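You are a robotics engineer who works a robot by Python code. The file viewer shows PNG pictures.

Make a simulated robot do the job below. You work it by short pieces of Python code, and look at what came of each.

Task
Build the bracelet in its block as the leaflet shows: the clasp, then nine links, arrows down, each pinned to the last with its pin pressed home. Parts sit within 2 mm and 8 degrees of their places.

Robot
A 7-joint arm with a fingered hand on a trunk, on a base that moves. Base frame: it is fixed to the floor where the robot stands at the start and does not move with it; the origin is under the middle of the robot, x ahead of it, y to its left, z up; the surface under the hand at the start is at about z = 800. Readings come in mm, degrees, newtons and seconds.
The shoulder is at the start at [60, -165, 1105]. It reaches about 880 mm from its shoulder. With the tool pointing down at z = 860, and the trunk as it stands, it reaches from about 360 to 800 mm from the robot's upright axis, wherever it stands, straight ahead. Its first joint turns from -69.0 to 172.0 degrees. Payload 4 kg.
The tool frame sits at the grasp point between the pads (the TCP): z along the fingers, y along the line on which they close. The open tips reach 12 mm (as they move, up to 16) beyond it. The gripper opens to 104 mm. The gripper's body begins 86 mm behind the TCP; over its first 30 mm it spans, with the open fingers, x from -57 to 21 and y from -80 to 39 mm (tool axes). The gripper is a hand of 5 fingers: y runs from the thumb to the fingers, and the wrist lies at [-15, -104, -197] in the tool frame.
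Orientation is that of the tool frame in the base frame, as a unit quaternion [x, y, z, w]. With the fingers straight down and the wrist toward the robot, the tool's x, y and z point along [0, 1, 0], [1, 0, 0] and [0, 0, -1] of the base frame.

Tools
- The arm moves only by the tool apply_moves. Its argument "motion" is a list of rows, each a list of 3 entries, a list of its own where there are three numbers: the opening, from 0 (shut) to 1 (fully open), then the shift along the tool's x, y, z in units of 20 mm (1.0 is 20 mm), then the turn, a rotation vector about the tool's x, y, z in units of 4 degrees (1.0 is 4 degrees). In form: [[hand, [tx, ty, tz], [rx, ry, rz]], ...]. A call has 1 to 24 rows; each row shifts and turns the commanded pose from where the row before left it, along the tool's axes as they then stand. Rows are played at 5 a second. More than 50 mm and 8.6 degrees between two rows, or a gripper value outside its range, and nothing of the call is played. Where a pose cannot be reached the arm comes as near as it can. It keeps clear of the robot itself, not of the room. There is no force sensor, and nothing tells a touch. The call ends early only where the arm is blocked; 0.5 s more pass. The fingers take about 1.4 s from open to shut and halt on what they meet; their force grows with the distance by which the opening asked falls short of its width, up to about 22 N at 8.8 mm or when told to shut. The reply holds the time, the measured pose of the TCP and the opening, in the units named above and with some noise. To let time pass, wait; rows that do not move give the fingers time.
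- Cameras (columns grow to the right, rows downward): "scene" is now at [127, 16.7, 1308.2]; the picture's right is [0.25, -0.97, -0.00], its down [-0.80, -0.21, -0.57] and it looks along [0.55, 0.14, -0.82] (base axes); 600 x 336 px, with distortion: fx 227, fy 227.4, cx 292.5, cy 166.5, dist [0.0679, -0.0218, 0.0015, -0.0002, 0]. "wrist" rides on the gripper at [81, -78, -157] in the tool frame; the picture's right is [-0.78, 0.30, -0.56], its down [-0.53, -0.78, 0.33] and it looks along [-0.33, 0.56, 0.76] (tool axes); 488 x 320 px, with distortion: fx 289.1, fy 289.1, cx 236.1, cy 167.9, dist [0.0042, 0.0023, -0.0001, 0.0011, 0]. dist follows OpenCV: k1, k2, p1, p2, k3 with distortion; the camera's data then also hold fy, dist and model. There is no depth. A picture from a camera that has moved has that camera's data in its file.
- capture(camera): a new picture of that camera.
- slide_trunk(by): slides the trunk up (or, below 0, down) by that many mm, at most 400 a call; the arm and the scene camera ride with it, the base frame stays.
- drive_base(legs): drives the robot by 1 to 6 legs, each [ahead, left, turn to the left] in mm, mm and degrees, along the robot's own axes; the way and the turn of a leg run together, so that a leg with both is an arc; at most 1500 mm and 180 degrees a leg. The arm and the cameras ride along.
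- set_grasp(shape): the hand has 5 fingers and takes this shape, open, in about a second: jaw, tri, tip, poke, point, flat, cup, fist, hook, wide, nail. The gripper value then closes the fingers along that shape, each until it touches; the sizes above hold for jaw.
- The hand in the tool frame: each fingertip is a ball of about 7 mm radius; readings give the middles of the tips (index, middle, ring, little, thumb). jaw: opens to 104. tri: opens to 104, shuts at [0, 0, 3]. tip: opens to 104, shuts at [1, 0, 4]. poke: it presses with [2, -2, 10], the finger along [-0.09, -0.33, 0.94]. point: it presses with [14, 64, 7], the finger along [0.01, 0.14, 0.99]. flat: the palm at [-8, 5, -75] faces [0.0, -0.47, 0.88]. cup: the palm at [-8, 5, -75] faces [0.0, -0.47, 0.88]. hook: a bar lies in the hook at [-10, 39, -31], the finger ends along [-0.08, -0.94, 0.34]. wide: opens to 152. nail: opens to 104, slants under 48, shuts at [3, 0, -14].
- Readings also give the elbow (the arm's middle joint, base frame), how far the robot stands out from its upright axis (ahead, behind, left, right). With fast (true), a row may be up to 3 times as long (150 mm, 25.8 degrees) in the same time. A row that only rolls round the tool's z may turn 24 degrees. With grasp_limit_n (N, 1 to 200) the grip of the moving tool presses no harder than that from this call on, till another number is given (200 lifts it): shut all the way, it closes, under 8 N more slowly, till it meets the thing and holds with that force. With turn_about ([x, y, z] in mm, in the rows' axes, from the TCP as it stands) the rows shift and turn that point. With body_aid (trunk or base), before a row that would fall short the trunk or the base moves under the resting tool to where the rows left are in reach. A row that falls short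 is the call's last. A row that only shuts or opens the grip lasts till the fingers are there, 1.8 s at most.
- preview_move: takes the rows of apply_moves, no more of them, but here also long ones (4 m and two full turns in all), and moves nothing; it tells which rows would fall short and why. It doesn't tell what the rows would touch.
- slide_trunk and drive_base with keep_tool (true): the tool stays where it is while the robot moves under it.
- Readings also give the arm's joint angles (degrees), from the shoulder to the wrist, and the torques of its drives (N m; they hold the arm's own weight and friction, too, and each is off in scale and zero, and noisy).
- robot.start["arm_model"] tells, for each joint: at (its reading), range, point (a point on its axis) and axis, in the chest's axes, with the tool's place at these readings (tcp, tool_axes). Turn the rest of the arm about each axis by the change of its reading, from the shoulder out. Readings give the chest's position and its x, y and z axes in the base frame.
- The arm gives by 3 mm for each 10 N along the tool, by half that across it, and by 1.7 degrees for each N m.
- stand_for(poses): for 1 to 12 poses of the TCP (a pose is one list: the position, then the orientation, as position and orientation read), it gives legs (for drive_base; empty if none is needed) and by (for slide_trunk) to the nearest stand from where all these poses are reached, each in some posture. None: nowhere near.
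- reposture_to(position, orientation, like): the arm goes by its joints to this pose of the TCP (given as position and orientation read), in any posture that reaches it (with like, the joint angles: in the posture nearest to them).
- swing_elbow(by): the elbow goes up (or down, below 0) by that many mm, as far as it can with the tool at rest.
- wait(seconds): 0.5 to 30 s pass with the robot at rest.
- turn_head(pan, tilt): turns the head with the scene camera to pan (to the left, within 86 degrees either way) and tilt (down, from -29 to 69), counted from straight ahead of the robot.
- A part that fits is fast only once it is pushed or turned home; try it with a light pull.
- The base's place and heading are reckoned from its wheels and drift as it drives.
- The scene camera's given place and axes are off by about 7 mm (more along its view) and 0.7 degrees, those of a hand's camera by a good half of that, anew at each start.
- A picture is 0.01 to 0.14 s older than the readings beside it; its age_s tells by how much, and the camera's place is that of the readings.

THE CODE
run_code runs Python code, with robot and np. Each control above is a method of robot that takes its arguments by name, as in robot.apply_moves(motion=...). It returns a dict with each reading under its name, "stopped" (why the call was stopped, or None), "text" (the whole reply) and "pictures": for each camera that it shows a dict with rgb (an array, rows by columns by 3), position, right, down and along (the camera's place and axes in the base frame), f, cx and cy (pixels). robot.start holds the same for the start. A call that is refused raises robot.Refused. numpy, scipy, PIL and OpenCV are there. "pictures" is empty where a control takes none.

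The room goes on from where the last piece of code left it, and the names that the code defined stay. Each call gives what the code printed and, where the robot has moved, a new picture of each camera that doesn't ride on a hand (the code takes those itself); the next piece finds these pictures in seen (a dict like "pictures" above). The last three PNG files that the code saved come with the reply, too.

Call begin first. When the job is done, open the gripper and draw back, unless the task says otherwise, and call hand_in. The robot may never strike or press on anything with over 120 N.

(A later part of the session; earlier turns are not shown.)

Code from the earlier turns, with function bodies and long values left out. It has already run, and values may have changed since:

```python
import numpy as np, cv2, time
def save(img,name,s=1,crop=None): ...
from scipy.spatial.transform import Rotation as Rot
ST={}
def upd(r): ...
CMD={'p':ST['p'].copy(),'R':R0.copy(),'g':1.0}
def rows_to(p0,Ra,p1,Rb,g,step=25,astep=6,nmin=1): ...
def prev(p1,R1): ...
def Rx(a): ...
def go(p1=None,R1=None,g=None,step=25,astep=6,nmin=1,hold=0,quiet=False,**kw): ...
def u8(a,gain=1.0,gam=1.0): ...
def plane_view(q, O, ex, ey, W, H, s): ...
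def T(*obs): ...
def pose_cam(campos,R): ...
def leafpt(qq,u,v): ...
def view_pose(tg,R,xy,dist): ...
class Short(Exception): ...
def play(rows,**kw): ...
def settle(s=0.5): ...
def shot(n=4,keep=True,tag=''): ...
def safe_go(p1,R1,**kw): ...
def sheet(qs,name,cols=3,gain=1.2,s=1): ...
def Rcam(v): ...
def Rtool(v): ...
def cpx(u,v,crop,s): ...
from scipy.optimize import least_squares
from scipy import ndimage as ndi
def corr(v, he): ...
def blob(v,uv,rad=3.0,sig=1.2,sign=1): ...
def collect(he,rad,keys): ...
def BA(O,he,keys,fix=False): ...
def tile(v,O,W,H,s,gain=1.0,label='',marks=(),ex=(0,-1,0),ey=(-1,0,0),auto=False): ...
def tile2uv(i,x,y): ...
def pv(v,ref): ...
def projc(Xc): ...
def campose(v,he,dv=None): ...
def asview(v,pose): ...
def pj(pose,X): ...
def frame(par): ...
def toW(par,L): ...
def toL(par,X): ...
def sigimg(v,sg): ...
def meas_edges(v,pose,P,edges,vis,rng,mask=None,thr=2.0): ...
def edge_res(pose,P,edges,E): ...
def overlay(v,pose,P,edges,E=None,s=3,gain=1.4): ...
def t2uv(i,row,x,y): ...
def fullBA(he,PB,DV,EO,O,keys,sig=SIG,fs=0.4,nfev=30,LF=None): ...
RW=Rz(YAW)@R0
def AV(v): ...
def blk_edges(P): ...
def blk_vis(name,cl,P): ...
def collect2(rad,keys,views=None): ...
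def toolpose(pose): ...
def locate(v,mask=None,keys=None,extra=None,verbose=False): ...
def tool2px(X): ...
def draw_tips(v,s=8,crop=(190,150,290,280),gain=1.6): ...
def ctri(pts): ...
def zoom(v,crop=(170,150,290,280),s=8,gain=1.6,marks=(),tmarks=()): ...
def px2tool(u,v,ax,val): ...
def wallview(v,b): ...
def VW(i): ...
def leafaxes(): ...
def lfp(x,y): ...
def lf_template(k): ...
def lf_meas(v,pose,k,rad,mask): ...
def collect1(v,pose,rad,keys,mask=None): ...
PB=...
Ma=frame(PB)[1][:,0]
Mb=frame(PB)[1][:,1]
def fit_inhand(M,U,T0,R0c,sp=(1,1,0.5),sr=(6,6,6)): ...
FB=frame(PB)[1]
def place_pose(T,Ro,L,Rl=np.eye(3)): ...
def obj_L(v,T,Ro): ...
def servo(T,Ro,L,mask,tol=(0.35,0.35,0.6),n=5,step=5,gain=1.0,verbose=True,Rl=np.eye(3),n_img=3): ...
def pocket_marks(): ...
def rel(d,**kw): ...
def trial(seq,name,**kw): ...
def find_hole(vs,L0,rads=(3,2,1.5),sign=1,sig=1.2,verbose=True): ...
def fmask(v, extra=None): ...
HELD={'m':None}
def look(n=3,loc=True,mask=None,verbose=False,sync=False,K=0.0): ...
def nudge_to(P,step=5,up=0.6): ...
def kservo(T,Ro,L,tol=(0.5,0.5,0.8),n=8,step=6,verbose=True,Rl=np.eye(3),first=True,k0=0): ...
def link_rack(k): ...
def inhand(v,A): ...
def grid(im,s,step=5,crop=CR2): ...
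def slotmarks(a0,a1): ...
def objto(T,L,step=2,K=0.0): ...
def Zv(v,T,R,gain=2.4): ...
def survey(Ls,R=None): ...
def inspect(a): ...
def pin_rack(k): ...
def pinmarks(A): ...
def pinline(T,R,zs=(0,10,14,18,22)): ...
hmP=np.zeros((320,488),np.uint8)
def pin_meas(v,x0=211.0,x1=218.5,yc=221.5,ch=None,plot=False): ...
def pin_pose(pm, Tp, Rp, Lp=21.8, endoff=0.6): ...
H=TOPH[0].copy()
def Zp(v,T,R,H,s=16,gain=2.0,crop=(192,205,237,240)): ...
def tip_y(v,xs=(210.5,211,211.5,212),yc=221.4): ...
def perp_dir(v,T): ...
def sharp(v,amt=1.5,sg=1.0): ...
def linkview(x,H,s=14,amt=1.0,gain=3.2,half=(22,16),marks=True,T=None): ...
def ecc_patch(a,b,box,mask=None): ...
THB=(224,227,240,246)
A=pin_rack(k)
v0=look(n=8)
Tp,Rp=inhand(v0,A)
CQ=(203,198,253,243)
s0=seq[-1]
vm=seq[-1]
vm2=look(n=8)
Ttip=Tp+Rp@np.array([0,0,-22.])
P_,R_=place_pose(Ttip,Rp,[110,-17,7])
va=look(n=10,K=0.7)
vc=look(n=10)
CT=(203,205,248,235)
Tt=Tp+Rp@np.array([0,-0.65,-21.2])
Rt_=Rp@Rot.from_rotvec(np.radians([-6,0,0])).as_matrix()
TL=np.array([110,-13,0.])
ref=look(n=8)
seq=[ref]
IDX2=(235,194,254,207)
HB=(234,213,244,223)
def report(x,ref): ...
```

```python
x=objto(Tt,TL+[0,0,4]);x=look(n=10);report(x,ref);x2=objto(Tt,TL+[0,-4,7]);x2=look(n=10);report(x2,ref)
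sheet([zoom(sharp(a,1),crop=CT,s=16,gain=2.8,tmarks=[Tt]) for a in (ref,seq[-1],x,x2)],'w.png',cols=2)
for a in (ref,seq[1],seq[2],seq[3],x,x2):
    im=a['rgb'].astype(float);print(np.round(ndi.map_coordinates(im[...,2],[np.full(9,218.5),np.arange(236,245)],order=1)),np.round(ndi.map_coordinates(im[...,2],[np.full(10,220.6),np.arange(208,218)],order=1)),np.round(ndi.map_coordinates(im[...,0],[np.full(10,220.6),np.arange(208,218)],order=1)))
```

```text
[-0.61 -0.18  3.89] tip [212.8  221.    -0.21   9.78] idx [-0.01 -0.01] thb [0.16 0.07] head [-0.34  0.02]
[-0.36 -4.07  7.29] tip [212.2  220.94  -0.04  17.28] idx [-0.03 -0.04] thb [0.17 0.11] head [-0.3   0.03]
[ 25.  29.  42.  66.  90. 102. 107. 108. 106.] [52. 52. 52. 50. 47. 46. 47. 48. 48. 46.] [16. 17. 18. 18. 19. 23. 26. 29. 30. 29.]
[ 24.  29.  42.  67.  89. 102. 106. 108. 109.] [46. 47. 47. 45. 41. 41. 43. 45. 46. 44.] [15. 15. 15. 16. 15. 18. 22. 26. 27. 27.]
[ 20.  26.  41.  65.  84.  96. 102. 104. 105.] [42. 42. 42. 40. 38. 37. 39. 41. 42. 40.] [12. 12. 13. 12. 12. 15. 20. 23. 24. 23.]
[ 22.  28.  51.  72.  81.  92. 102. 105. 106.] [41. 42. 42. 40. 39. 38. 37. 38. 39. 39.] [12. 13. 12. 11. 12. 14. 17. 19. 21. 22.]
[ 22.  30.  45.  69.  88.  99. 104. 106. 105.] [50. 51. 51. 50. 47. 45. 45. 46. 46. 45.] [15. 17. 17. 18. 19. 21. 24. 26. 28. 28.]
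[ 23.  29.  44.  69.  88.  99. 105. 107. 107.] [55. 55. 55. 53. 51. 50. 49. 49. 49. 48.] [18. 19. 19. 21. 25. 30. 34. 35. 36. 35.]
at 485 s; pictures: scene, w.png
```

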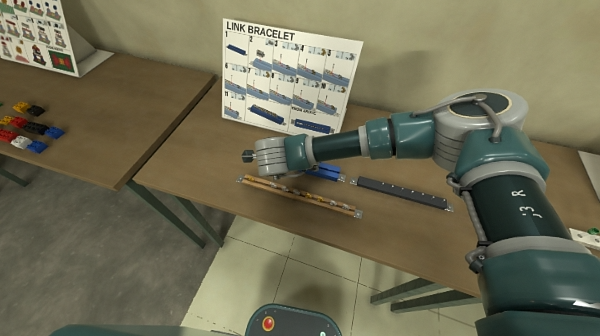

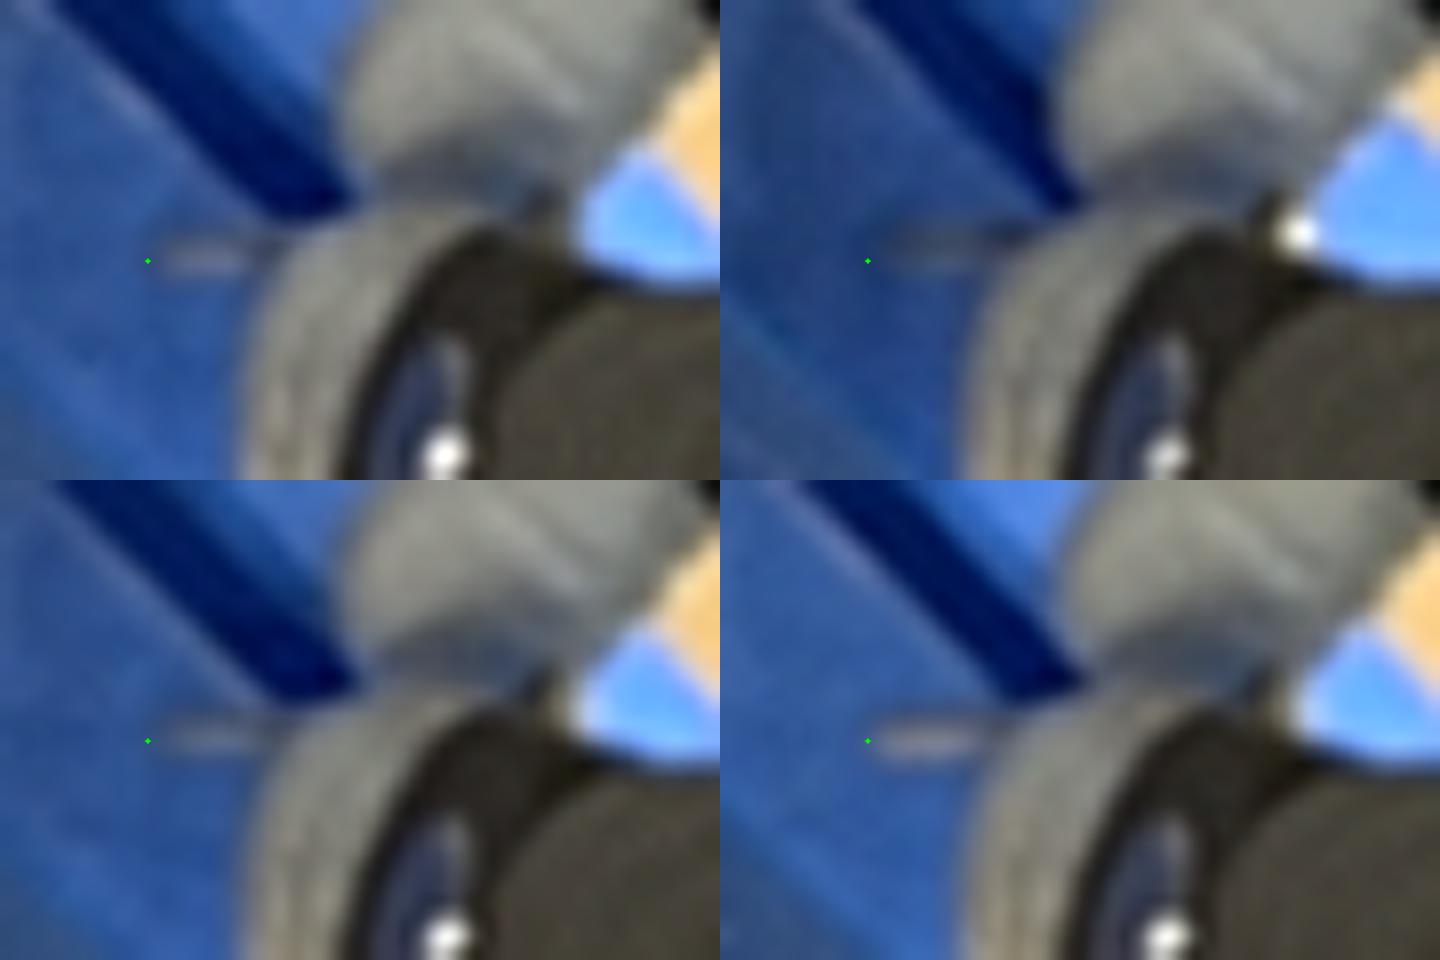

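```python
def pin_sil(v,x0,x1,yc,m0=-0.09,show=False):
    a=v['rgb'].astype(np.float32);t=np.arange(-4.2,4.21,0.1);xs=np.arange(x0,x1+.01,0.5)
    Pf=np.array([[ndi.map_coordinates(a[...,c],[yc+m0*(x-x0)+t,np.full_like(t,x)],order=3) for c in range(3)] for x in xs]).mean(0).T
    bg=Pf[:6].mean(0)+(t[:,None]+3.95)/7.9*(Pf[-6:].mean(0)-Pf[:6].mean(0));D=Pf-bg
    # two half-bands with own colours, blurred
    from scipy.special import erf
    def basis(c,w=1.3,sg=0.85):
        e=[0.5*(1+erf((t-(c+o))/sg/2**.5)) for o in(-w,0,w)];return np.stack([e[0]-e[1],e[1]-e[2]],1)
    cs=np.arange(-1.5,1.5,0.02);er=[]
    for c in cs:
        B=basis(c);er.append(((D-B@np.linalg.lstsq(B,D,rcond=None)[0])**2).sum())
    c=cs[np.argmin(er)]
    if show: print(np.round(D[::5].T))
    return yc+c+m0*((x0+x1)/2-x0),(x0+x1)/2
for a in (va,vc,ref,x,x2): print(pin_sil(a,213.5,216,220.7,show=a is x2))
print(tool2px(Tt+Rt_@np.array([0,0,2.6])))
```

```text
(np.float64(220.28749999999997), 214.75)
(np.float64(219.84749999999997), 214.75)
(np.float64(220.1675), 214.75)
(np.float64(219.90749999999997), 214.75)
[[ -0.   0.   0.   1.   2.   3.   6.  11.  15.  17.  15.  11.   7.   3.   1.   0.   0.]
 [  0.  -0.  -0.  -1.  -2.  -2.  -0.   2.   5.   8.   7.   4.   2.  -0.  -1.  -0.  -0.]
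 [  0.  -0.  -1.  -3.  -6.  -8. -10. -10.  -8.  -6.  -5.  -5.  -5.  -4.  -3.  -1.  -0.]]
(np.float64(220.28749999999997), 214.75)
[214.64760909 220.54257657]
at 485 s; pictures: none, as the robot has not moved
```

```python
Tt=Tt+Rp@np.array([0,0.32,0])
def hover(T,Ro,H,z=1.3,tol=0.3,zmax=1.7,n=40,k0=2):
    errs=[]
    for i in range(n):
        P=toW(PB,H+[0,0,z])-CMD['R']@T if i==0 else toW(PB,H+[0,0,z])-v['Rt']@T
        rows=rows_to(CMD['p'],CMD['R'],P+[0,0,1.5],CMD['R'],CMD['g'],step=4)+rows_to(P+[0,0,1.5],CMD['R'],P,CMD['R'],CMD['g'])
        CMD['p']=P;play(rows)
        v=look(n=2,K=max(0.15,1/(i+k0+1)));e=obj_L(v,T,Ro)[0]-H;errs.append(e.round(2).tolist())
        if np.hypot(e[0],e[1])<tol and e[2]<zmax: break
    print(' hover',len(errs),errs[-3:],'mean',np.mean(errs,0).round(2),'sd',np.std(errs,0).round(2))
    return look(n=6)
rel([0,0,18],step=8)
v=kservo(Tt,Rt_,H+[0,0,6],tol=(0.7,0.7,1),n=4,step=12)
vh=hover(Tt,Rt_,H)
print(obj_L(vh,Tt,Rt_),ecc_patch(ref,vh,IDX2).round(2),ecc_patch(ref,vh,THB).round(2))
sheet([linkview(x,H,s=18,half=(22,11),T=Tt,gain=2.8) for x in (v,vh)],'w.png',cols=1)
```

```text
servo [[0.37, -0.56, -0.06]] rot [ 0.1  0.1 -0. ] sd [0.08 0.06 0.11]
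 hover 17 [[0.64, 0.04, 1.48], [-0.24, -1.49, 1.62], [-0.04, -0.24, 1.41]] mean [0.14 0.03 1.16] sd [0.54 0.46 0.43]
(array([36.05833827, -0.56113159, 15.34486984]), array([ 0.16971909,  0.06813619, -0.05029593])) [-0.18 -0.13] [-0.08  0.1 ]
at 509 s; pictures: scene, w.png
```

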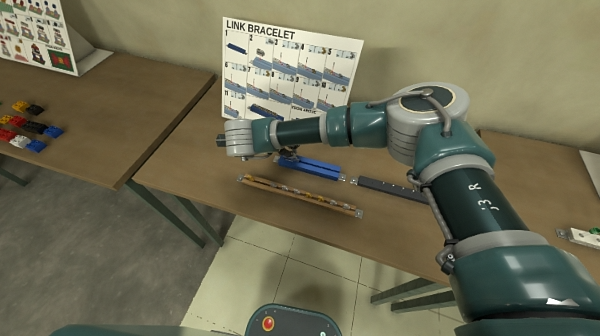

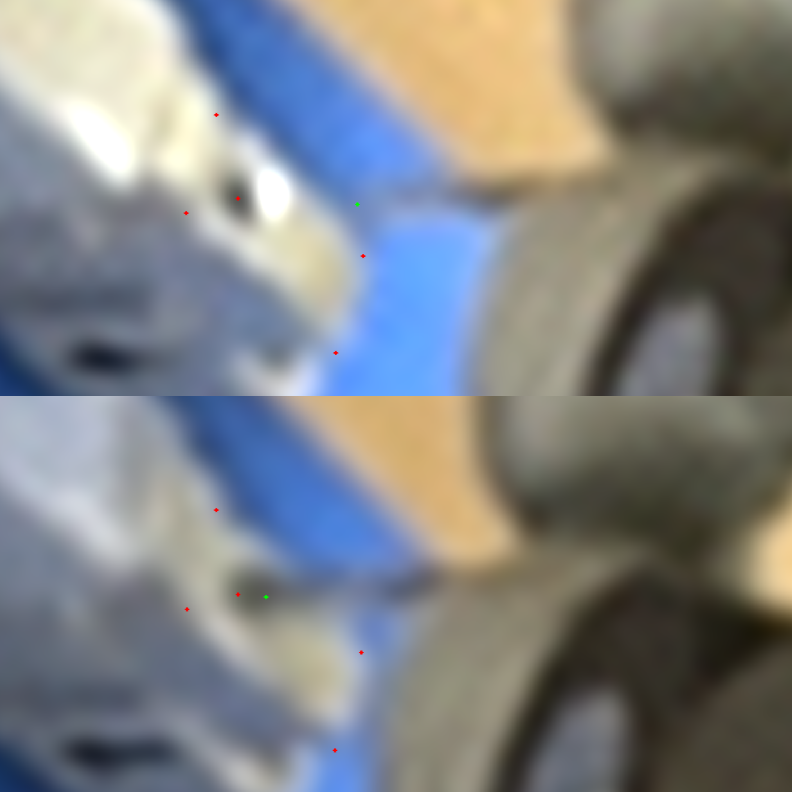

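```python
def descend(T,H,z,step=10):
    go(toW(PB,H+[0,0,z])-vh['Rt']@T,step=step,quiet=True);return look(n=6)
v=descend(Tt,H,-1.8);print(obj_L(v,Tt,Rt_)[0]-H,ecc_patch(vh,v,IDX2).round(2),ecc_patch(vh,v,THB).round(2),ecc_patch(vh,v,HB).round(2))
sheet([zoom(sharp(a,1),crop=CT,s=16,gain=2.8,tmarks=[Tt],marks=[toW(PB,H)]) for a in (vh,v)],'w.png',cols=2)
sheet([linkview(x,H,s=18,half=(14,11),marks=False,gain=2.8,amt=2) for x in (vh,v)],'w2.png',cols=2)
```

```text
[-0.45770804 -0.64063082 -1.26745442] [-0.02 -0.02] [0.   0.02] [ 0.06 -0.01]
at 510 s; pictures: scene, w.png, w2.png
```

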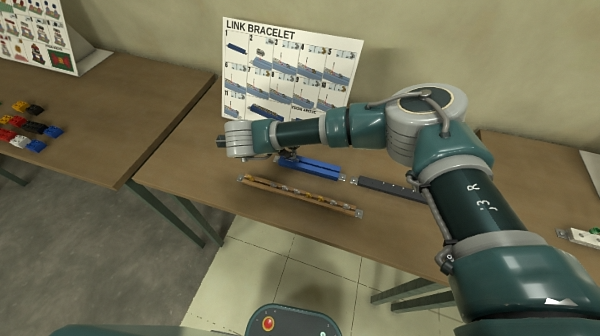

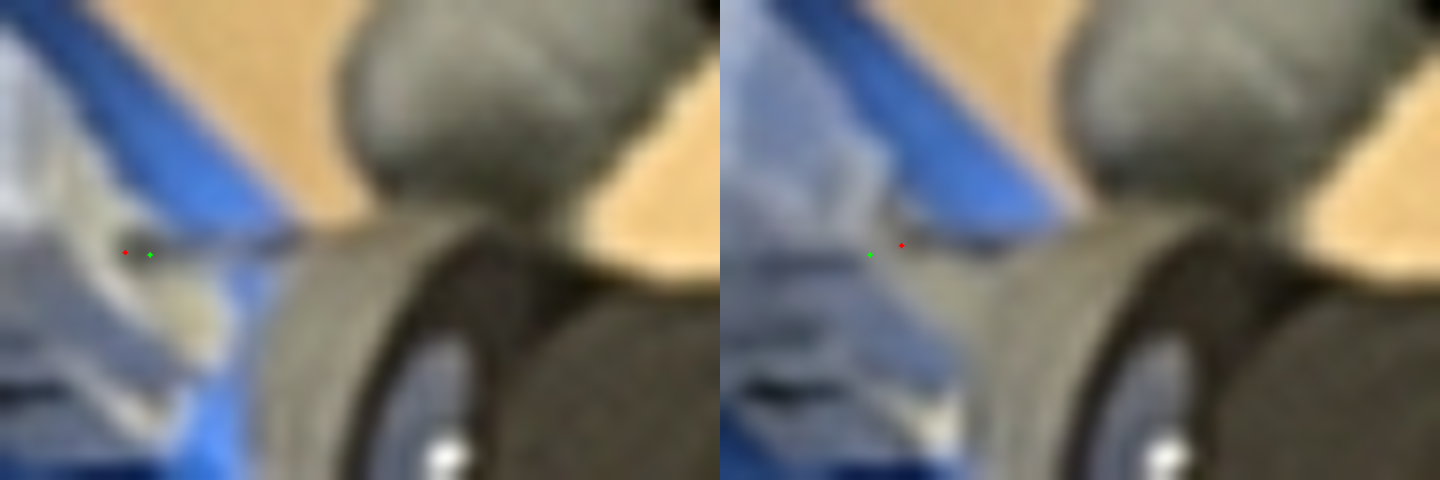

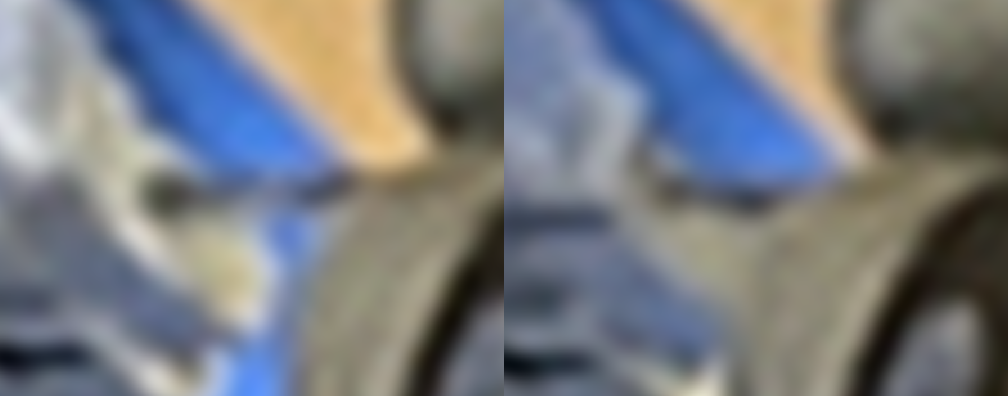

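```python
v1=v
v=descend(Tt,H,-3.8);print(obj_L(v,Tt,Rt_)[0]-H,ecc_patch(vh,v,IDX2).round(2),ecc_patch(vh,v,THB).round(2),ecc_patch(vh,v,HB).round(2))
CT2=(195,200,250,245)
sheet([zoom(sharp(a,1),crop=CT2,s=10,gain=2.8,tmarks=[Tt],marks=[toW(PB,H)]) for a in (vh,v1,v)],'w.png',cols=3)
```

```text
[-0.49151132  0.28668999 -3.48325044] [0.02 0.02] [ 0.02 -0.01] [0.02 0.03]
at 512 s; pictures: scene, w.png
```

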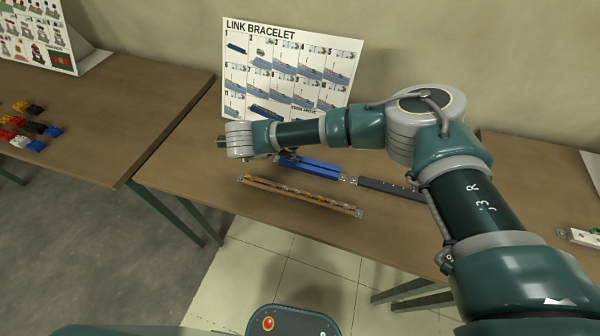

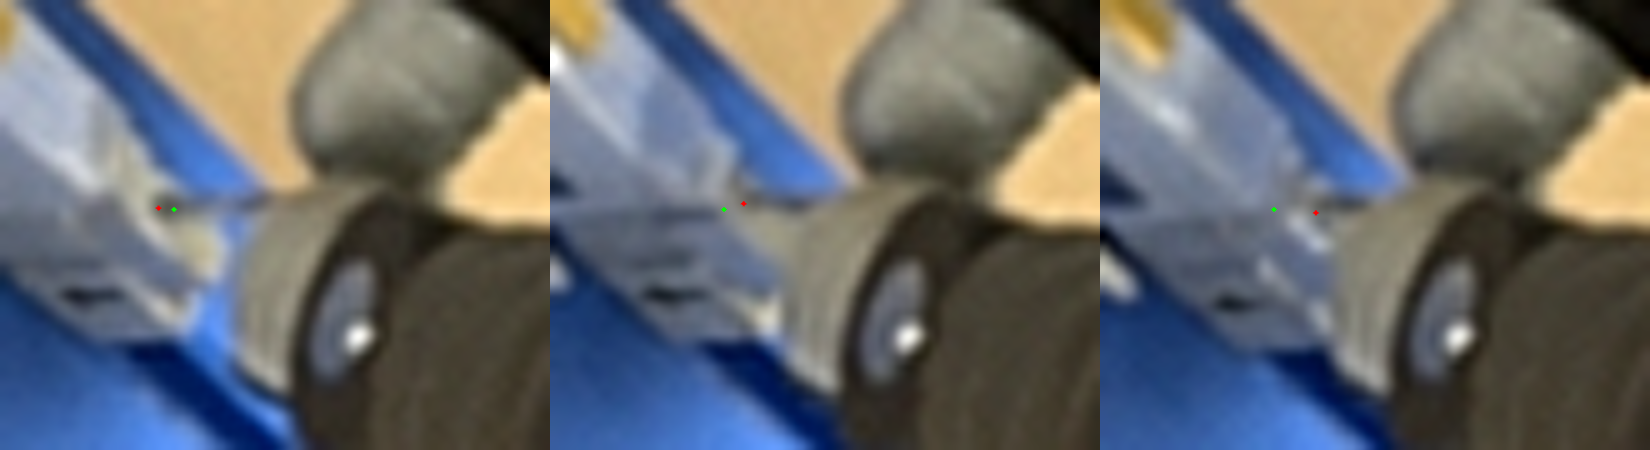

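```python
seq=[]
for z in (-5.4,-7.0):
    v=descend(Tt,H,z);seq.append(v);hd=ecc_patch(vh,v,HB);print(obj_L(v,Tt,Rt_)[0]-H,ecc_patch(vh,v,IDX2).round(2),ecc_patch(vh,v,THB).round(2),hd.round(2))
    if not(np.abs(hd)<0.5).all(): break
go(g=0.10,hold=2,quiet=True);HELD['m']=None;v=look(n=6);seq.append(v)
sheet([zoom(sharp(a,1),crop=CT2,s=10,gain=2.8,marks=[toW(PB,H+[0,0,z]) for z in (0,5,10,15)]) for a in seq],'w.png',cols=3)
```

```text
[ 0.29817199  0.43567805 -5.88105177] [-0.  0.] [ 0.04 -0.1 ] [ 0.2  -0.02]
[-0.08965853  0.02696745 -6.83811424] [0.01 0.  ] [ 0.43 -0.39] [ 0.86 -0.06]
at 516 s; pictures: scene, w.png
```

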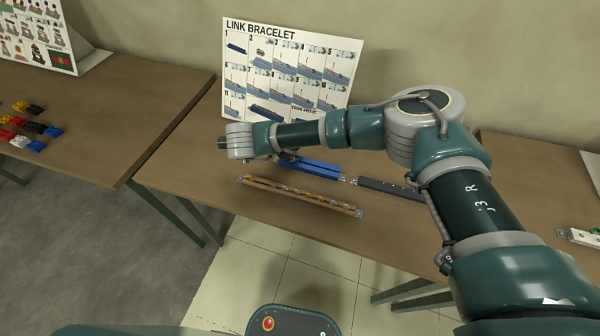

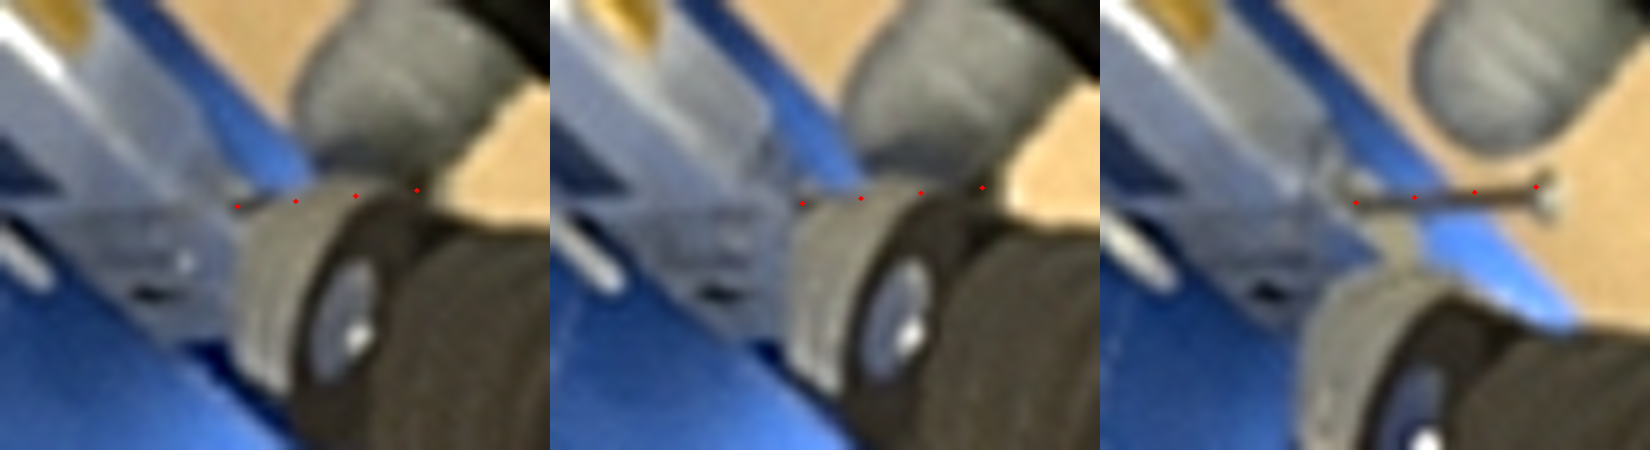

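```python
rel([0,0,22],step=4)
go(toW(PB,[106,-30,55]),RW,g=0.16,quiet=True)
def inspect(a,z=38):
    return survey([(a+70,-30,z),(a+115,20,z),(a+84,74,z),(a+55,45,z)])
SV=inspect(36,50)
hd=find_hole(SV,[36.2,-0.5,29.7],sign=-1,sig=2.2,rads=(4,2,2));hg=find_hole(SV,[48.2,0,7.75])
sheet([tile(asview(v,v['pose']),toW(PB,[38,0,13.9]),36,28,18,ex=Ma,ey=-Mb,auto=True,marks=[toW(PB,H),toW(PB,H+[0,0,16])]) for v in SV],'w.png',cols=2)
```

```text
hole [36.83 -0.57 28.6 ] [0.17, 0.27, 0.18]
hole [47.97 -0.36  7.57] [0.08, 0.09, 0.13, 0.06]
at 524 s; pictures: scene, w.png
```

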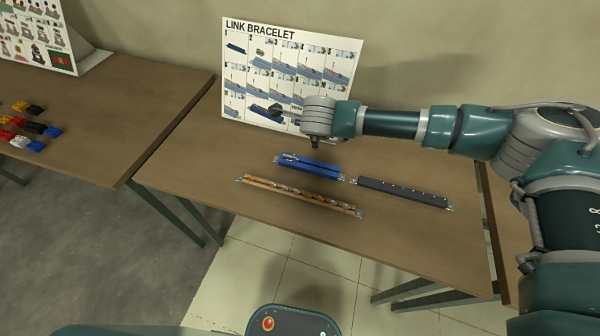

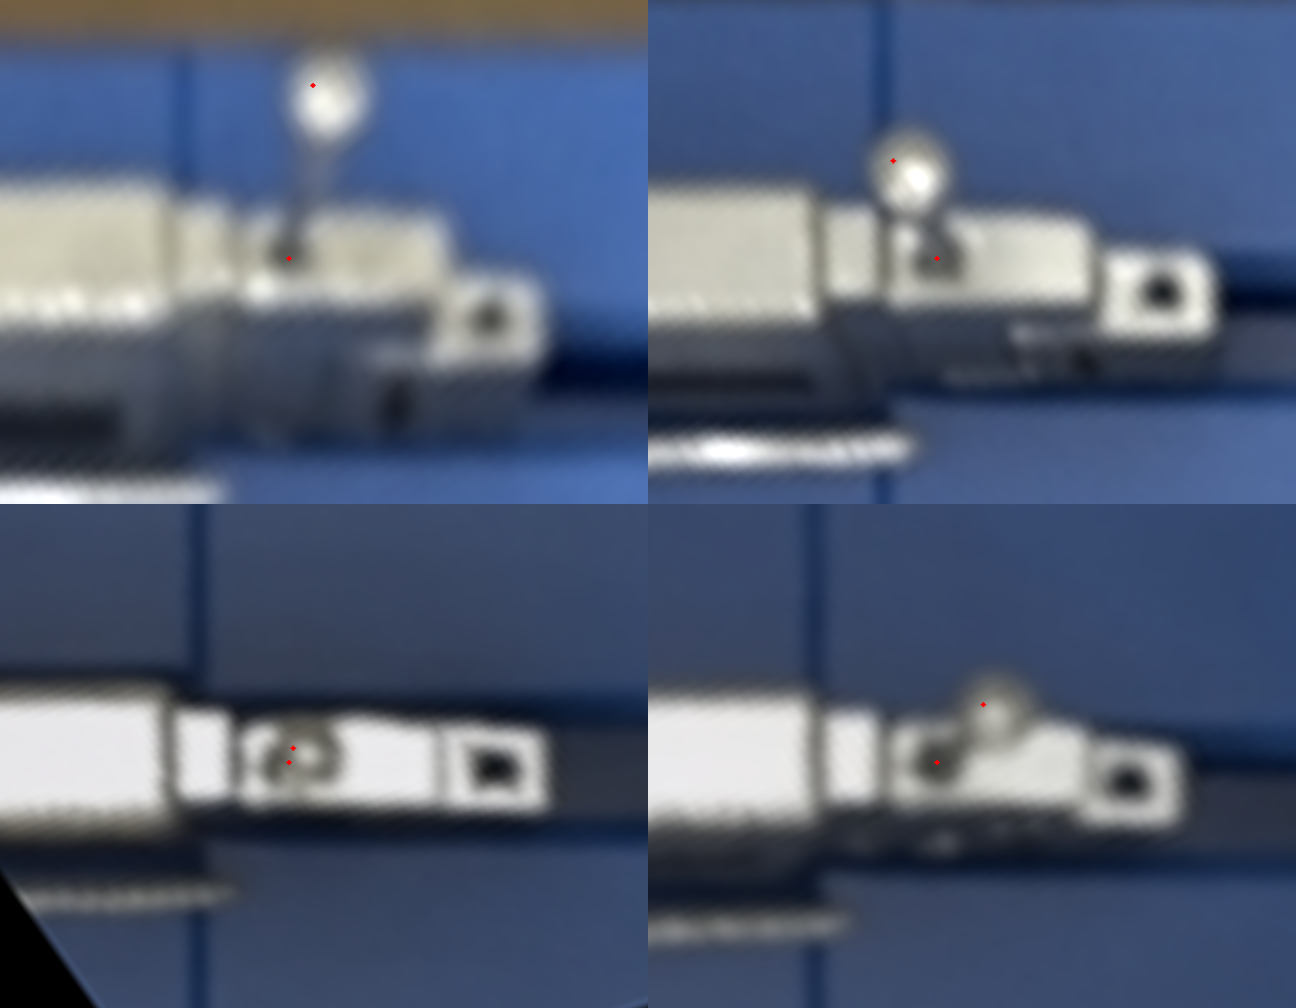

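```python
go(toW(PB,[90,-10,75]),RW,quiet=True)
r=upd(robot.set_grasp(shape='poke'));CMD['g']=1.0;print(r['text'])
v=shot(keep=False);print(v['tips'])
go(g=0.0,hold=2,quiet=True,grasp_limit_n=200);v2=shot(keep=False);print(v2['tips'],v2['w'])
sheet([zoom(x,crop=(150,100,400,320),s=3,gain=1.8,tmarks=list(x['tips'])+[[2,-2,10]]) for x in (v,v2)],'w.png',cols=2)
```

```text
t: 527.2
position: [425.3, 143.2, 896.0]
orientation: [0.762, 0.648, 0.001, 0.002]
grip_width: 0.0
shape: poke
fingertips: [[1.6, 2.6, 4.4], [-9.1, -4.1, -44.3], [-25.2, -7.8, -51.6], [-38.8, -9.6, -55.1], [10.5, -0.1, -37.2]]
joint angles: [84.2, 24.6, -100.1, 111.2, -136.7, 86.7, -78.4]
joint torques: [19.28, -0.03, 8.11, 0.59, -0.61, 0.17, 0.2]
elbow: [286.6, -167.9, 1152.5]
trunk travel left (down, up): [-684.0, 226.0]
robot x, y, heading: [-91.4, 118.0, 0.2]
stands out: [559.0, 240.0, 240.0, 355.0]
chest position: [-86.5, 119.7, 1188.3]
chest axes: [[1.0, 0.0021, -0.0027], [-0.0021, 1.0, 0.0016], [0.0027, -0.0016, 1.0]]
head pan, tilt: [10.0, 55.1]
[[  2.    0.6   3.2]
 [ -9.3  -4.1 -46.7]
 [-24.7  -6.3 -55.1]
 [-36.9  -8.6 -61.5]
 [  6.   -2.6 -40.9]]
[[  2.    0.6   3.2]
 [ -9.3  -4.1 -46.7]
 [-24.7  -6.3 -55.1]
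 [-37.1  -9.2 -61.9]
 [  6.   -2.6 -40.9]] 0.0
at 529 s; pictures: scene, w.png
```

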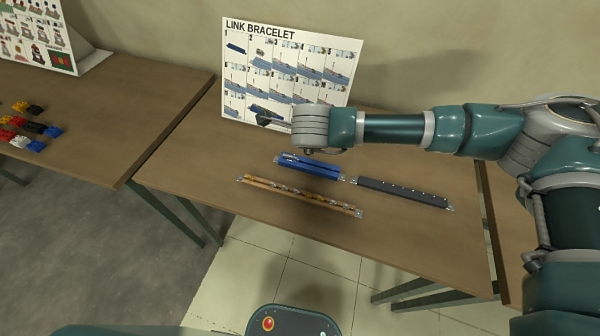

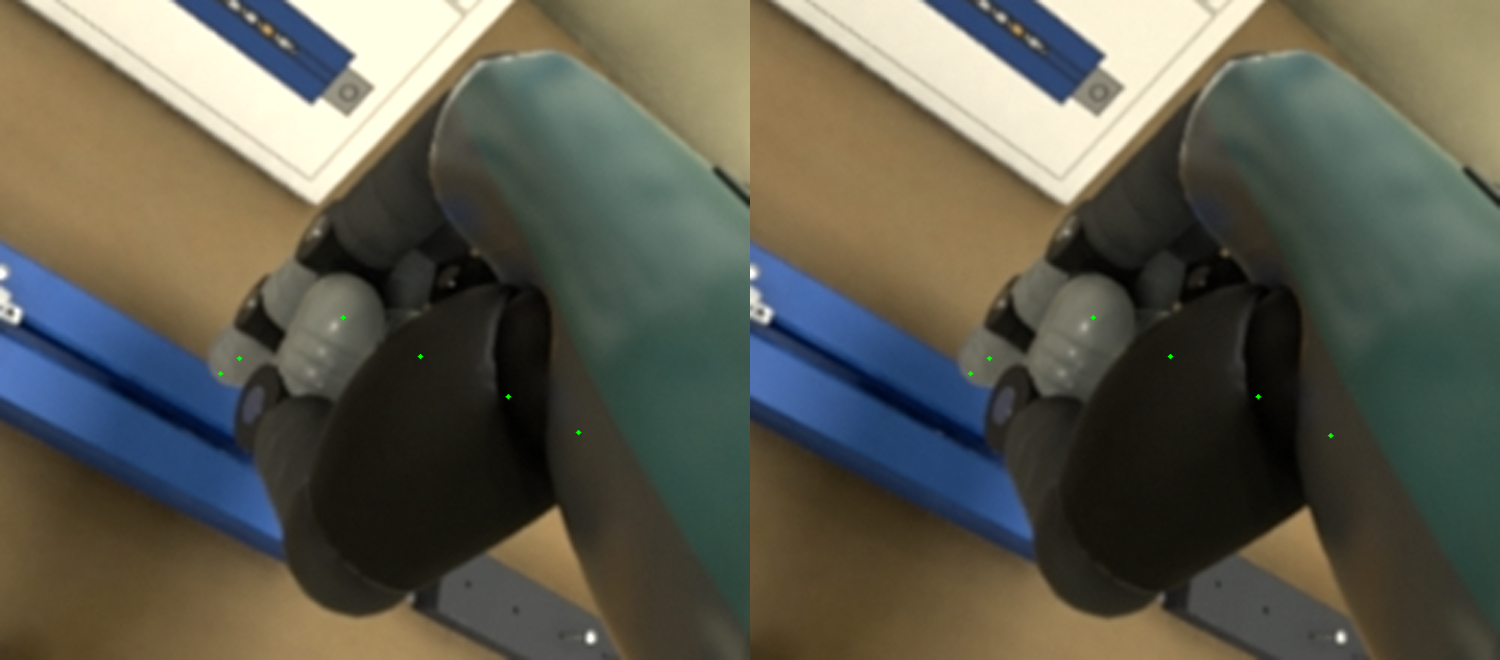

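```python
def fit_ball(v,c0,r0=8.7):
    # circle fit on the free outline of the fingertip
    a=v['rgb'].astype(np.float32);im=a[...,0]-a[...,2];pts=[]
    for th in np.radians(np.arange(95,226,8)):
        t=np.arange(r0-3.5,r0+3.5,0.1);pr=ndi.map_coordinates(im,[c0[1]+t*np.sin(th),c0[0]+t*np.cos(th)],order=3)
        g=np.abs(np.gradient(ndi.gaussian_filter1d(pr,4)));k=g[8:-8].argmax()+8;pts.append(c0+t[k]*np.array([np.cos(th),np.sin(th)]))
    pts=np.array(pts);s=least_squares(lambda x:np.r_[np.linalg.norm(pts-x[:2],axis=1)-x[2],(x[2]-r0)*1.0],[*c0,r0],loss='soft_l1',f_scale=0.2);return s.x
def pmask():
    m=np.zeros((320,488),np.uint8)
    cv2.fillPoly(m,[np.array([[215,212],[228,188],[250,168],[303,114],[337,111],[488,222],[488,320],[352,320],[330,272],[300,300],[270,312],[245,296],[236,270],[222,245],[215,228]])],1);return m
hmK=pmask()
def fmask(v,extra=None):
    if ST['r']['shape']=='poke': return hmK if extra is None else hmK|extra
    m=np.zeros((320,488),np.uint8)
    cv2.fillPoly(m,[np.array([[255,150],[303,114],[337,111],[488,222],[488,320],[352,320],[330,270],[292,288],[263,295],[241,278],[236,240],[250,215]])],1)
    ti=tool2px(v['tips'][0]);tt=tool2px(v['tips'][4])
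    cv2.line(m,tuple(int(x) for x in ti),(272,162),1,32);cv2.line(m,tuple(int(x) for x in tt),(255,int(tt[1])+12),1,40)
    if extra is not None: m|=extra
    return m
fd=np.array([-0.09,-0.33,0.94]);fd/=np.linalg.norm(fd)
ax=np.cross(fd,[0,0,1.]);RK=RW@Rot.from_rotvec(ax/np.linalg.norm(ax)*np.arccos(fd[2])).as_matrix();print(RK@fd)
RO_K=RK.T@FB;BK=np.array([2.3,0.4,3.4])
P_,R_=place_pose(BK,RO_K,[90,-8,42]);print(prev(P_,R_)[:80]);print(prev(*place_pose(BK,RO_K,[36,0,18]))[:80],prev(*place_pose(BK,RO_K,[132,0,18]))[:80])
go(P_+[0,0,15],R_,quiet=True);go(P_,R_,quiet=True);v=look(K=0.7,n=6)
print(fit_ball(v,tool2px(BK)),tool2px(BK),v['tips'][0],ST['r']['joint angles'])
hd0=np.array([36.6,-0.5,29.0])
v=kservo(BK,RO_K,hd0+[0,0,12],tol=(0.8,0.8,1),n=3,step=10);v=look(n=6)
CK=(195,195,255,255)
save(zoom(sharp(v,1),crop=CK,s=14,gain=2.2,tmarks=[BK,BK+fd*6.6],marks=[toW(PB,hd0),toW(PB,H)]),'w.png')
```

```text
[ 0.  0. -1.]
every row is in reach
fingertips at the last pose, as now bent (base frame): [[4
every row is in reach
fingertips at the last pose, as now bent (base frame): [[4 every row is in reach
fingertips at the last pose, as now bent (base frame): [[4
[229.32695763 219.83378949  10.58045695] [228.59206645 218.91196954] [2.  0.6 3.2] [82.4, 22.9, -115.1, 116.7, -164.1, 89.4, -58.6]
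 servo [[-0.34, 0.33, -0.27]] rot [-0.   0.1 -0.1] sd [0.06 0.07 0.12]
at 534 s; pictures: scene, w.png
```

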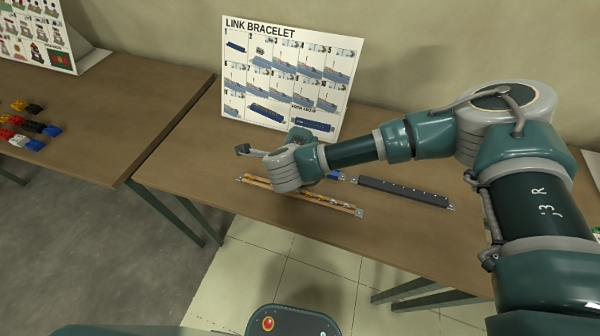

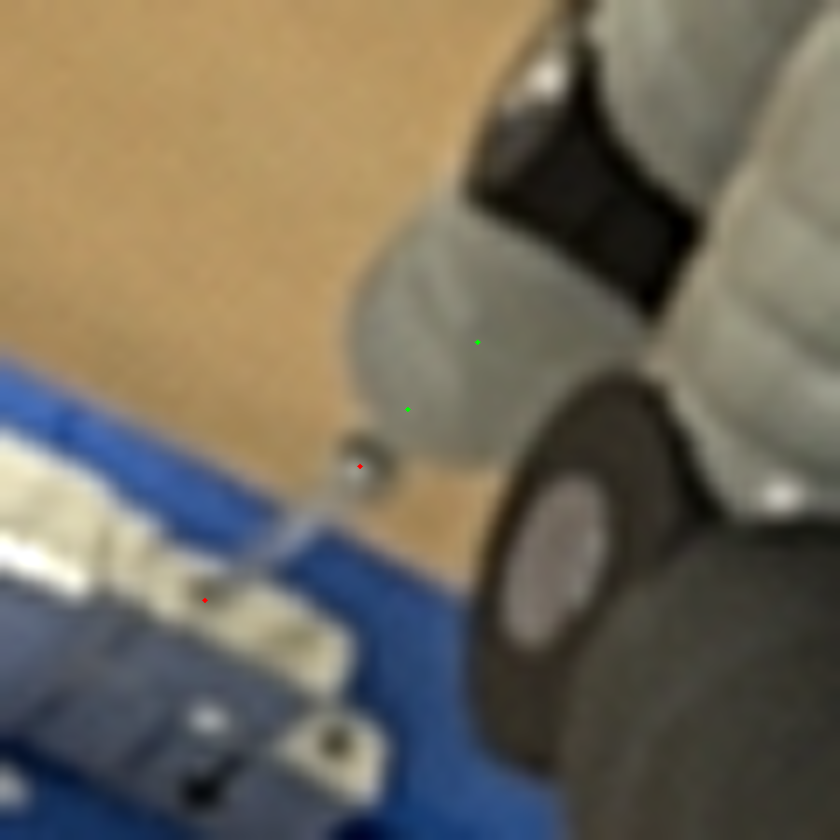

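```python
v=kservo(BK,RO_K,hd0+[0,0,8.0],tol=(0.5,0.5,0.8),n=6,first=False,k0=2);ref=look(n=6);seq=[ref]
FK=(222,203,242,222)
def press_to(L,n=4):
    go(toW(PB,L)-ref['Rt']@BK,step=1.5,quiet=True);x=look(n=n);seq.append(x)
    print(np.array(L),obj_L(x,BK,RO_K)[0].round(2),'finger',ecc_patch(ref,x,FK).round(2),x['tips'][0],x['tq'][:4]);return x
for L in ([36.4,-0.45,35.0],[36.0,-0.35,33.5]): press_to(L)
def Zk(x): return zoom(sharp(x,1),crop=CK,s=8,gain=2.2,tmarks=[BK],marks=[toW(PB,H)])
sheet([Zk(x) for x in seq],'w.png',cols=3)
```

```text
servo [[-0.21, 0.08, 0.31]] rot [-0.   0.1 -0.1] sd [0.06 0.07 0.12]
[36.4  -0.45 35.  ] [36.9  -1.77 35.32] finger [-0.   -0.03] [2.  0.6 3.2] [17.9, -0.17, 6.5, 0.99]
[36.   -0.35 33.5 ] [36.14 -1.89 33.88] finger [-0. -0.] [2.  0.6 3.2] [17.11, -0.25, 6.1, 0.56]
at 538 s; pictures: scene, w.png
```

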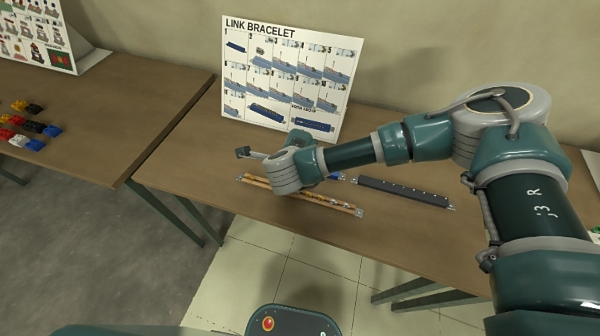

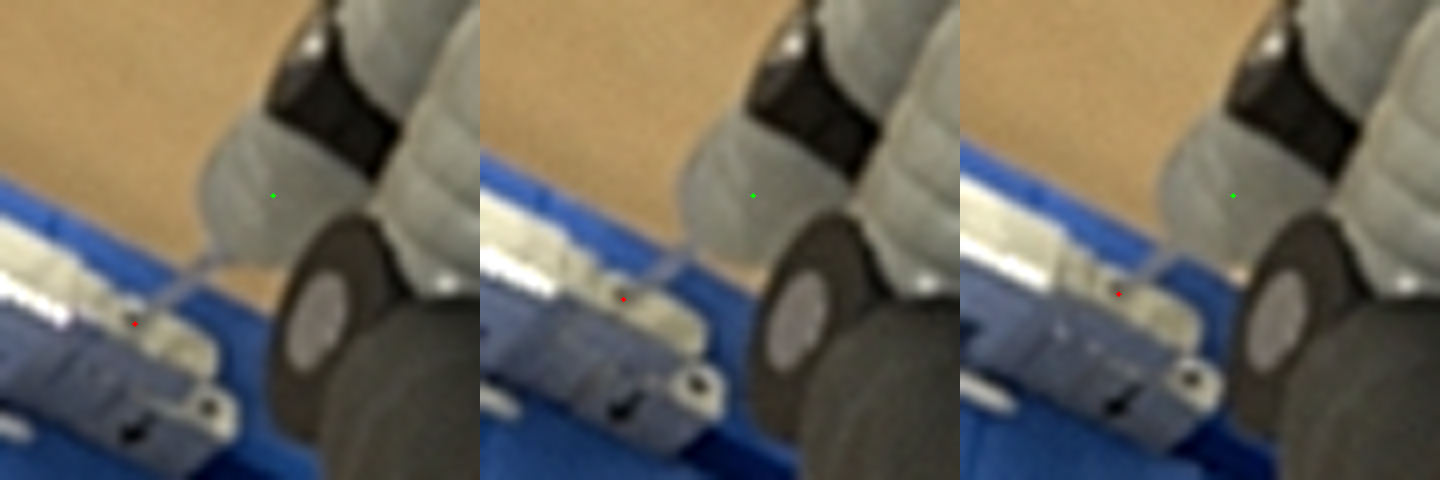

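```python
print(ref['tq'],ST['r']['joint angles'])
CMD['p']=CMD['p']+FB@np.array([0,-1.0,0])
for L in ([36.0,-0.35,33.3],[36.0,-0.35,31.5]): press_to(L)
print(ST['r']['joint angles'])
sheet([Zk(x) for x in seq[-3:]],'w.png',cols=3)
```

```text
[19.13, -0.24, 7.37, 0.86, -0.82, 0.35, 0.26] [84.3, 12.8, -116.0, 108.5, -158.7, 88.7, -56.0]
[36.   -0.35 33.3 ] [35.65 -0.26 32.74] finger [ 0.23 -0.21] [ 2.9 -0.1  2.4] [18.05, -0.43, 6.82, 0.78]
[36.   -0.35 31.5 ] [35.55 -0.34 30.9 ] finger [ 0.21 -0.29] [ 2.9 -0.1  2.4] [18.01, -0.23, 6.45, 0.75]
[84.1, 12.7, -116.1, 107.9, -158.9, 88.3, -56.0]
at 540 s; pictures: scene, w.png
```

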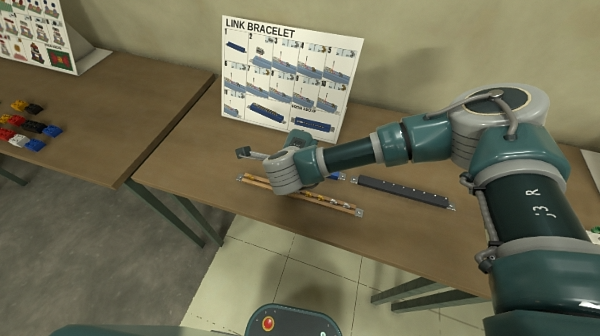

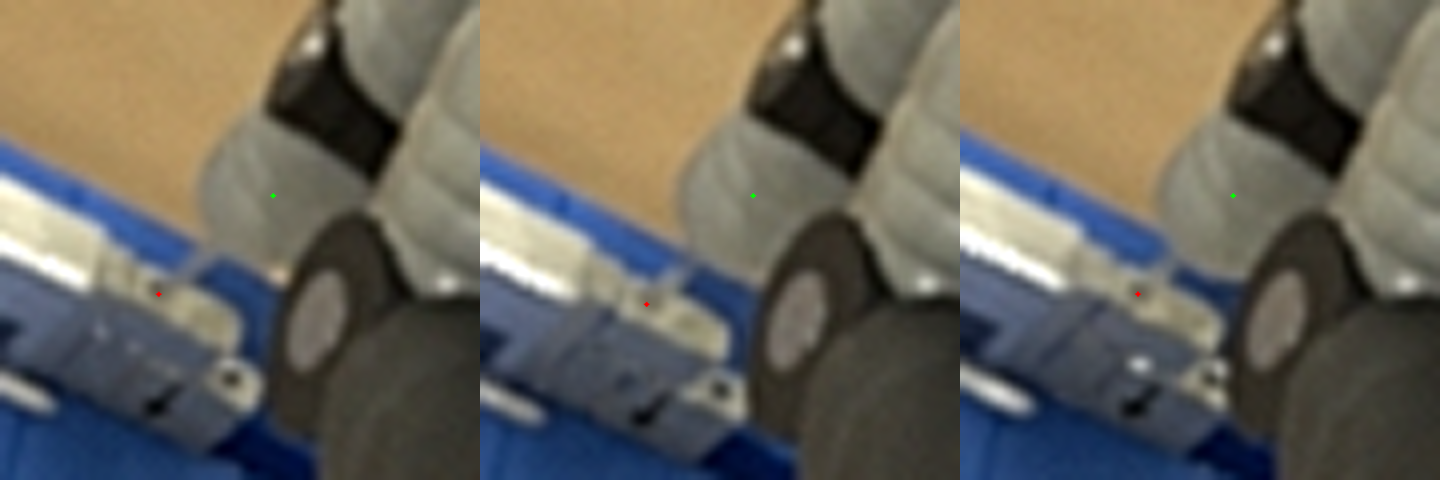

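```python
for z in (29,26.5,24,22,20.5):
    x=press_to([36.1,-0.35,z]);l=obj_L(x,BK,RO_K)[0]
    CMD['p']=CMD['p']+FB@np.array([0.3*(l[0]-36.1),0.3*(l[1]+0.35),0])
    if l[2]-z>1.8: break
sheet([Zk(x) for x in seq[-6:]],'w.png',cols=3)
```

```text
[36.1  -0.35 29.  ] [36.62 -0.18 29.81] finger [-0.48  1.57] [ 2.9 -0.1  2.4] [17.9, -0.13, 6.69, 1.03]
[36.1  -0.35 26.5 ] [36.32 -0.33 27.61] finger [-0.23  0.81] [1.9 0.7 3. ] [17.29, 0.16, 6.06, 0.79]
[36.1  -0.35 24.  ] [36.25 -0.43 26.8 ] finger [0.02 0.01] [1.6 0.3 3.2] [16.86, -0.07, 5.83, 0.53]
at 544 s; pictures: scene, w.png
```

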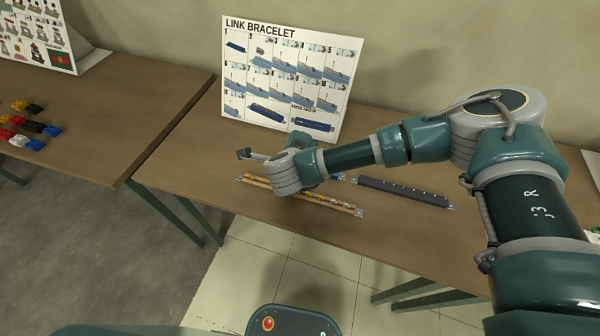

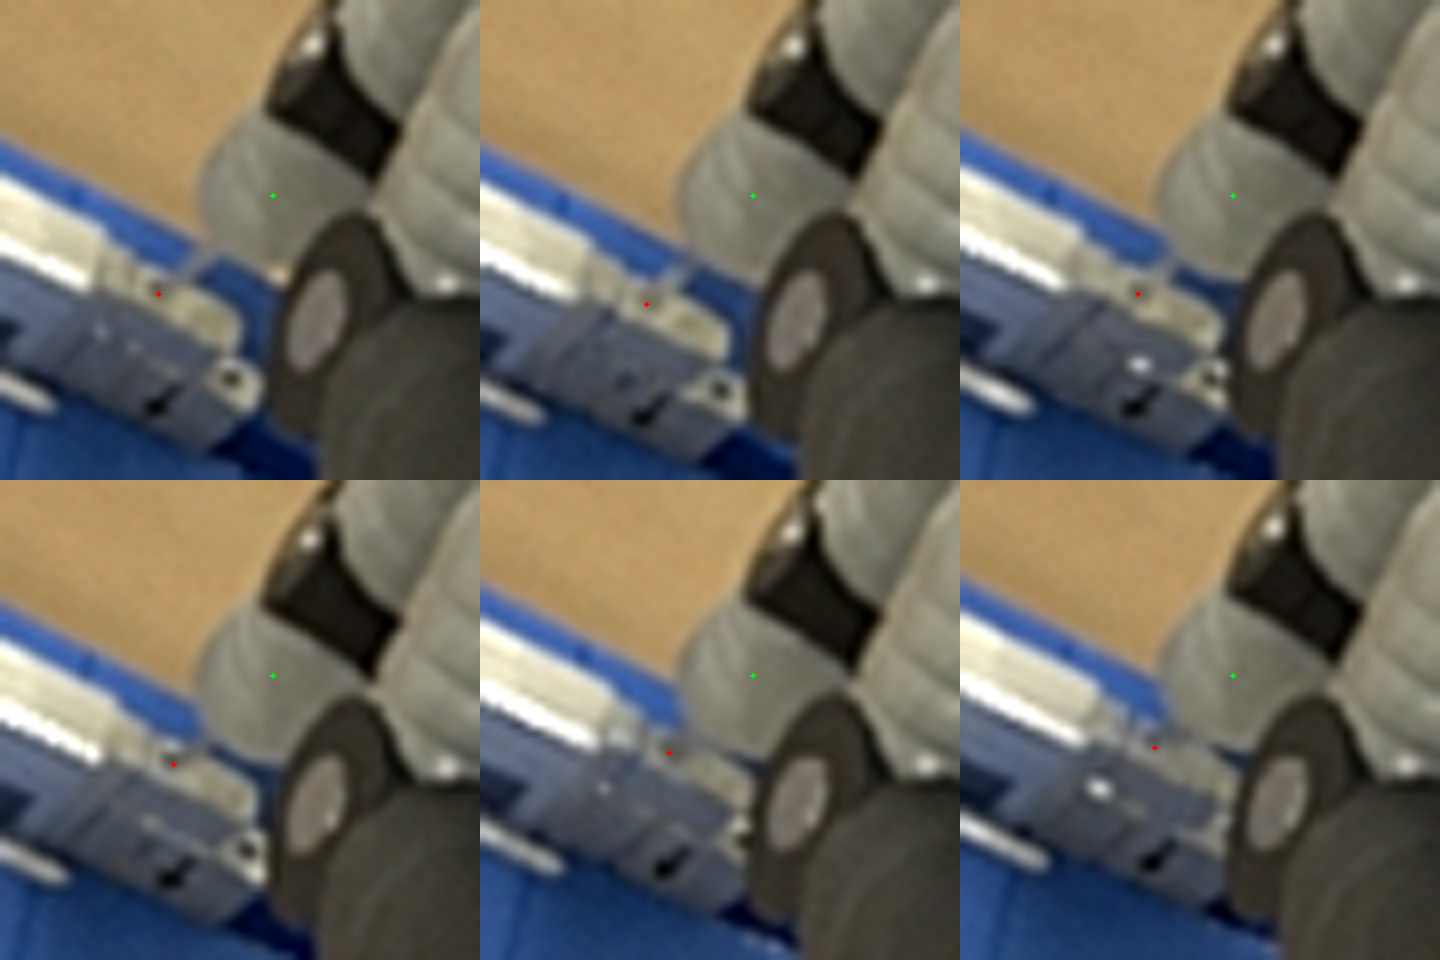

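```python
for z in (22.5,21,19.5):
    x=press_to([36.1,-0.35,z]);l=obj_L(x,BK,RO_K)[0]
    CMD['p']=CMD['p']+FB@np.array([0.3*(l[0]-36.1),0.3*(l[1]+0.35),0])
sheet([Zk(x) for x in seq[-3:]],'w.png',cols=3)
```

```text
[36.1  -0.35 22.5 ] [35.52  0.23 25.38] finger [ 0.66 -1.81] [1.7 0.9 2.5] [15.37, -0.02, 4.69, 0.67]
[36.1  -0.35 21.  ] [35.23 -0.13 23.6 ] finger [ 0.34 -0.93] [2.4 2.  4.1] [15.5, -0.48, 4.52, 0.65]
[36.1  -0.35 19.5 ] [35.07 -0.15 22.02] finger [-0.19  0.92] [2.4 0.1 2.1] [15.41, -0.38, 5.05, 1.01]
at 548 s; pictures: scene, w.png
```

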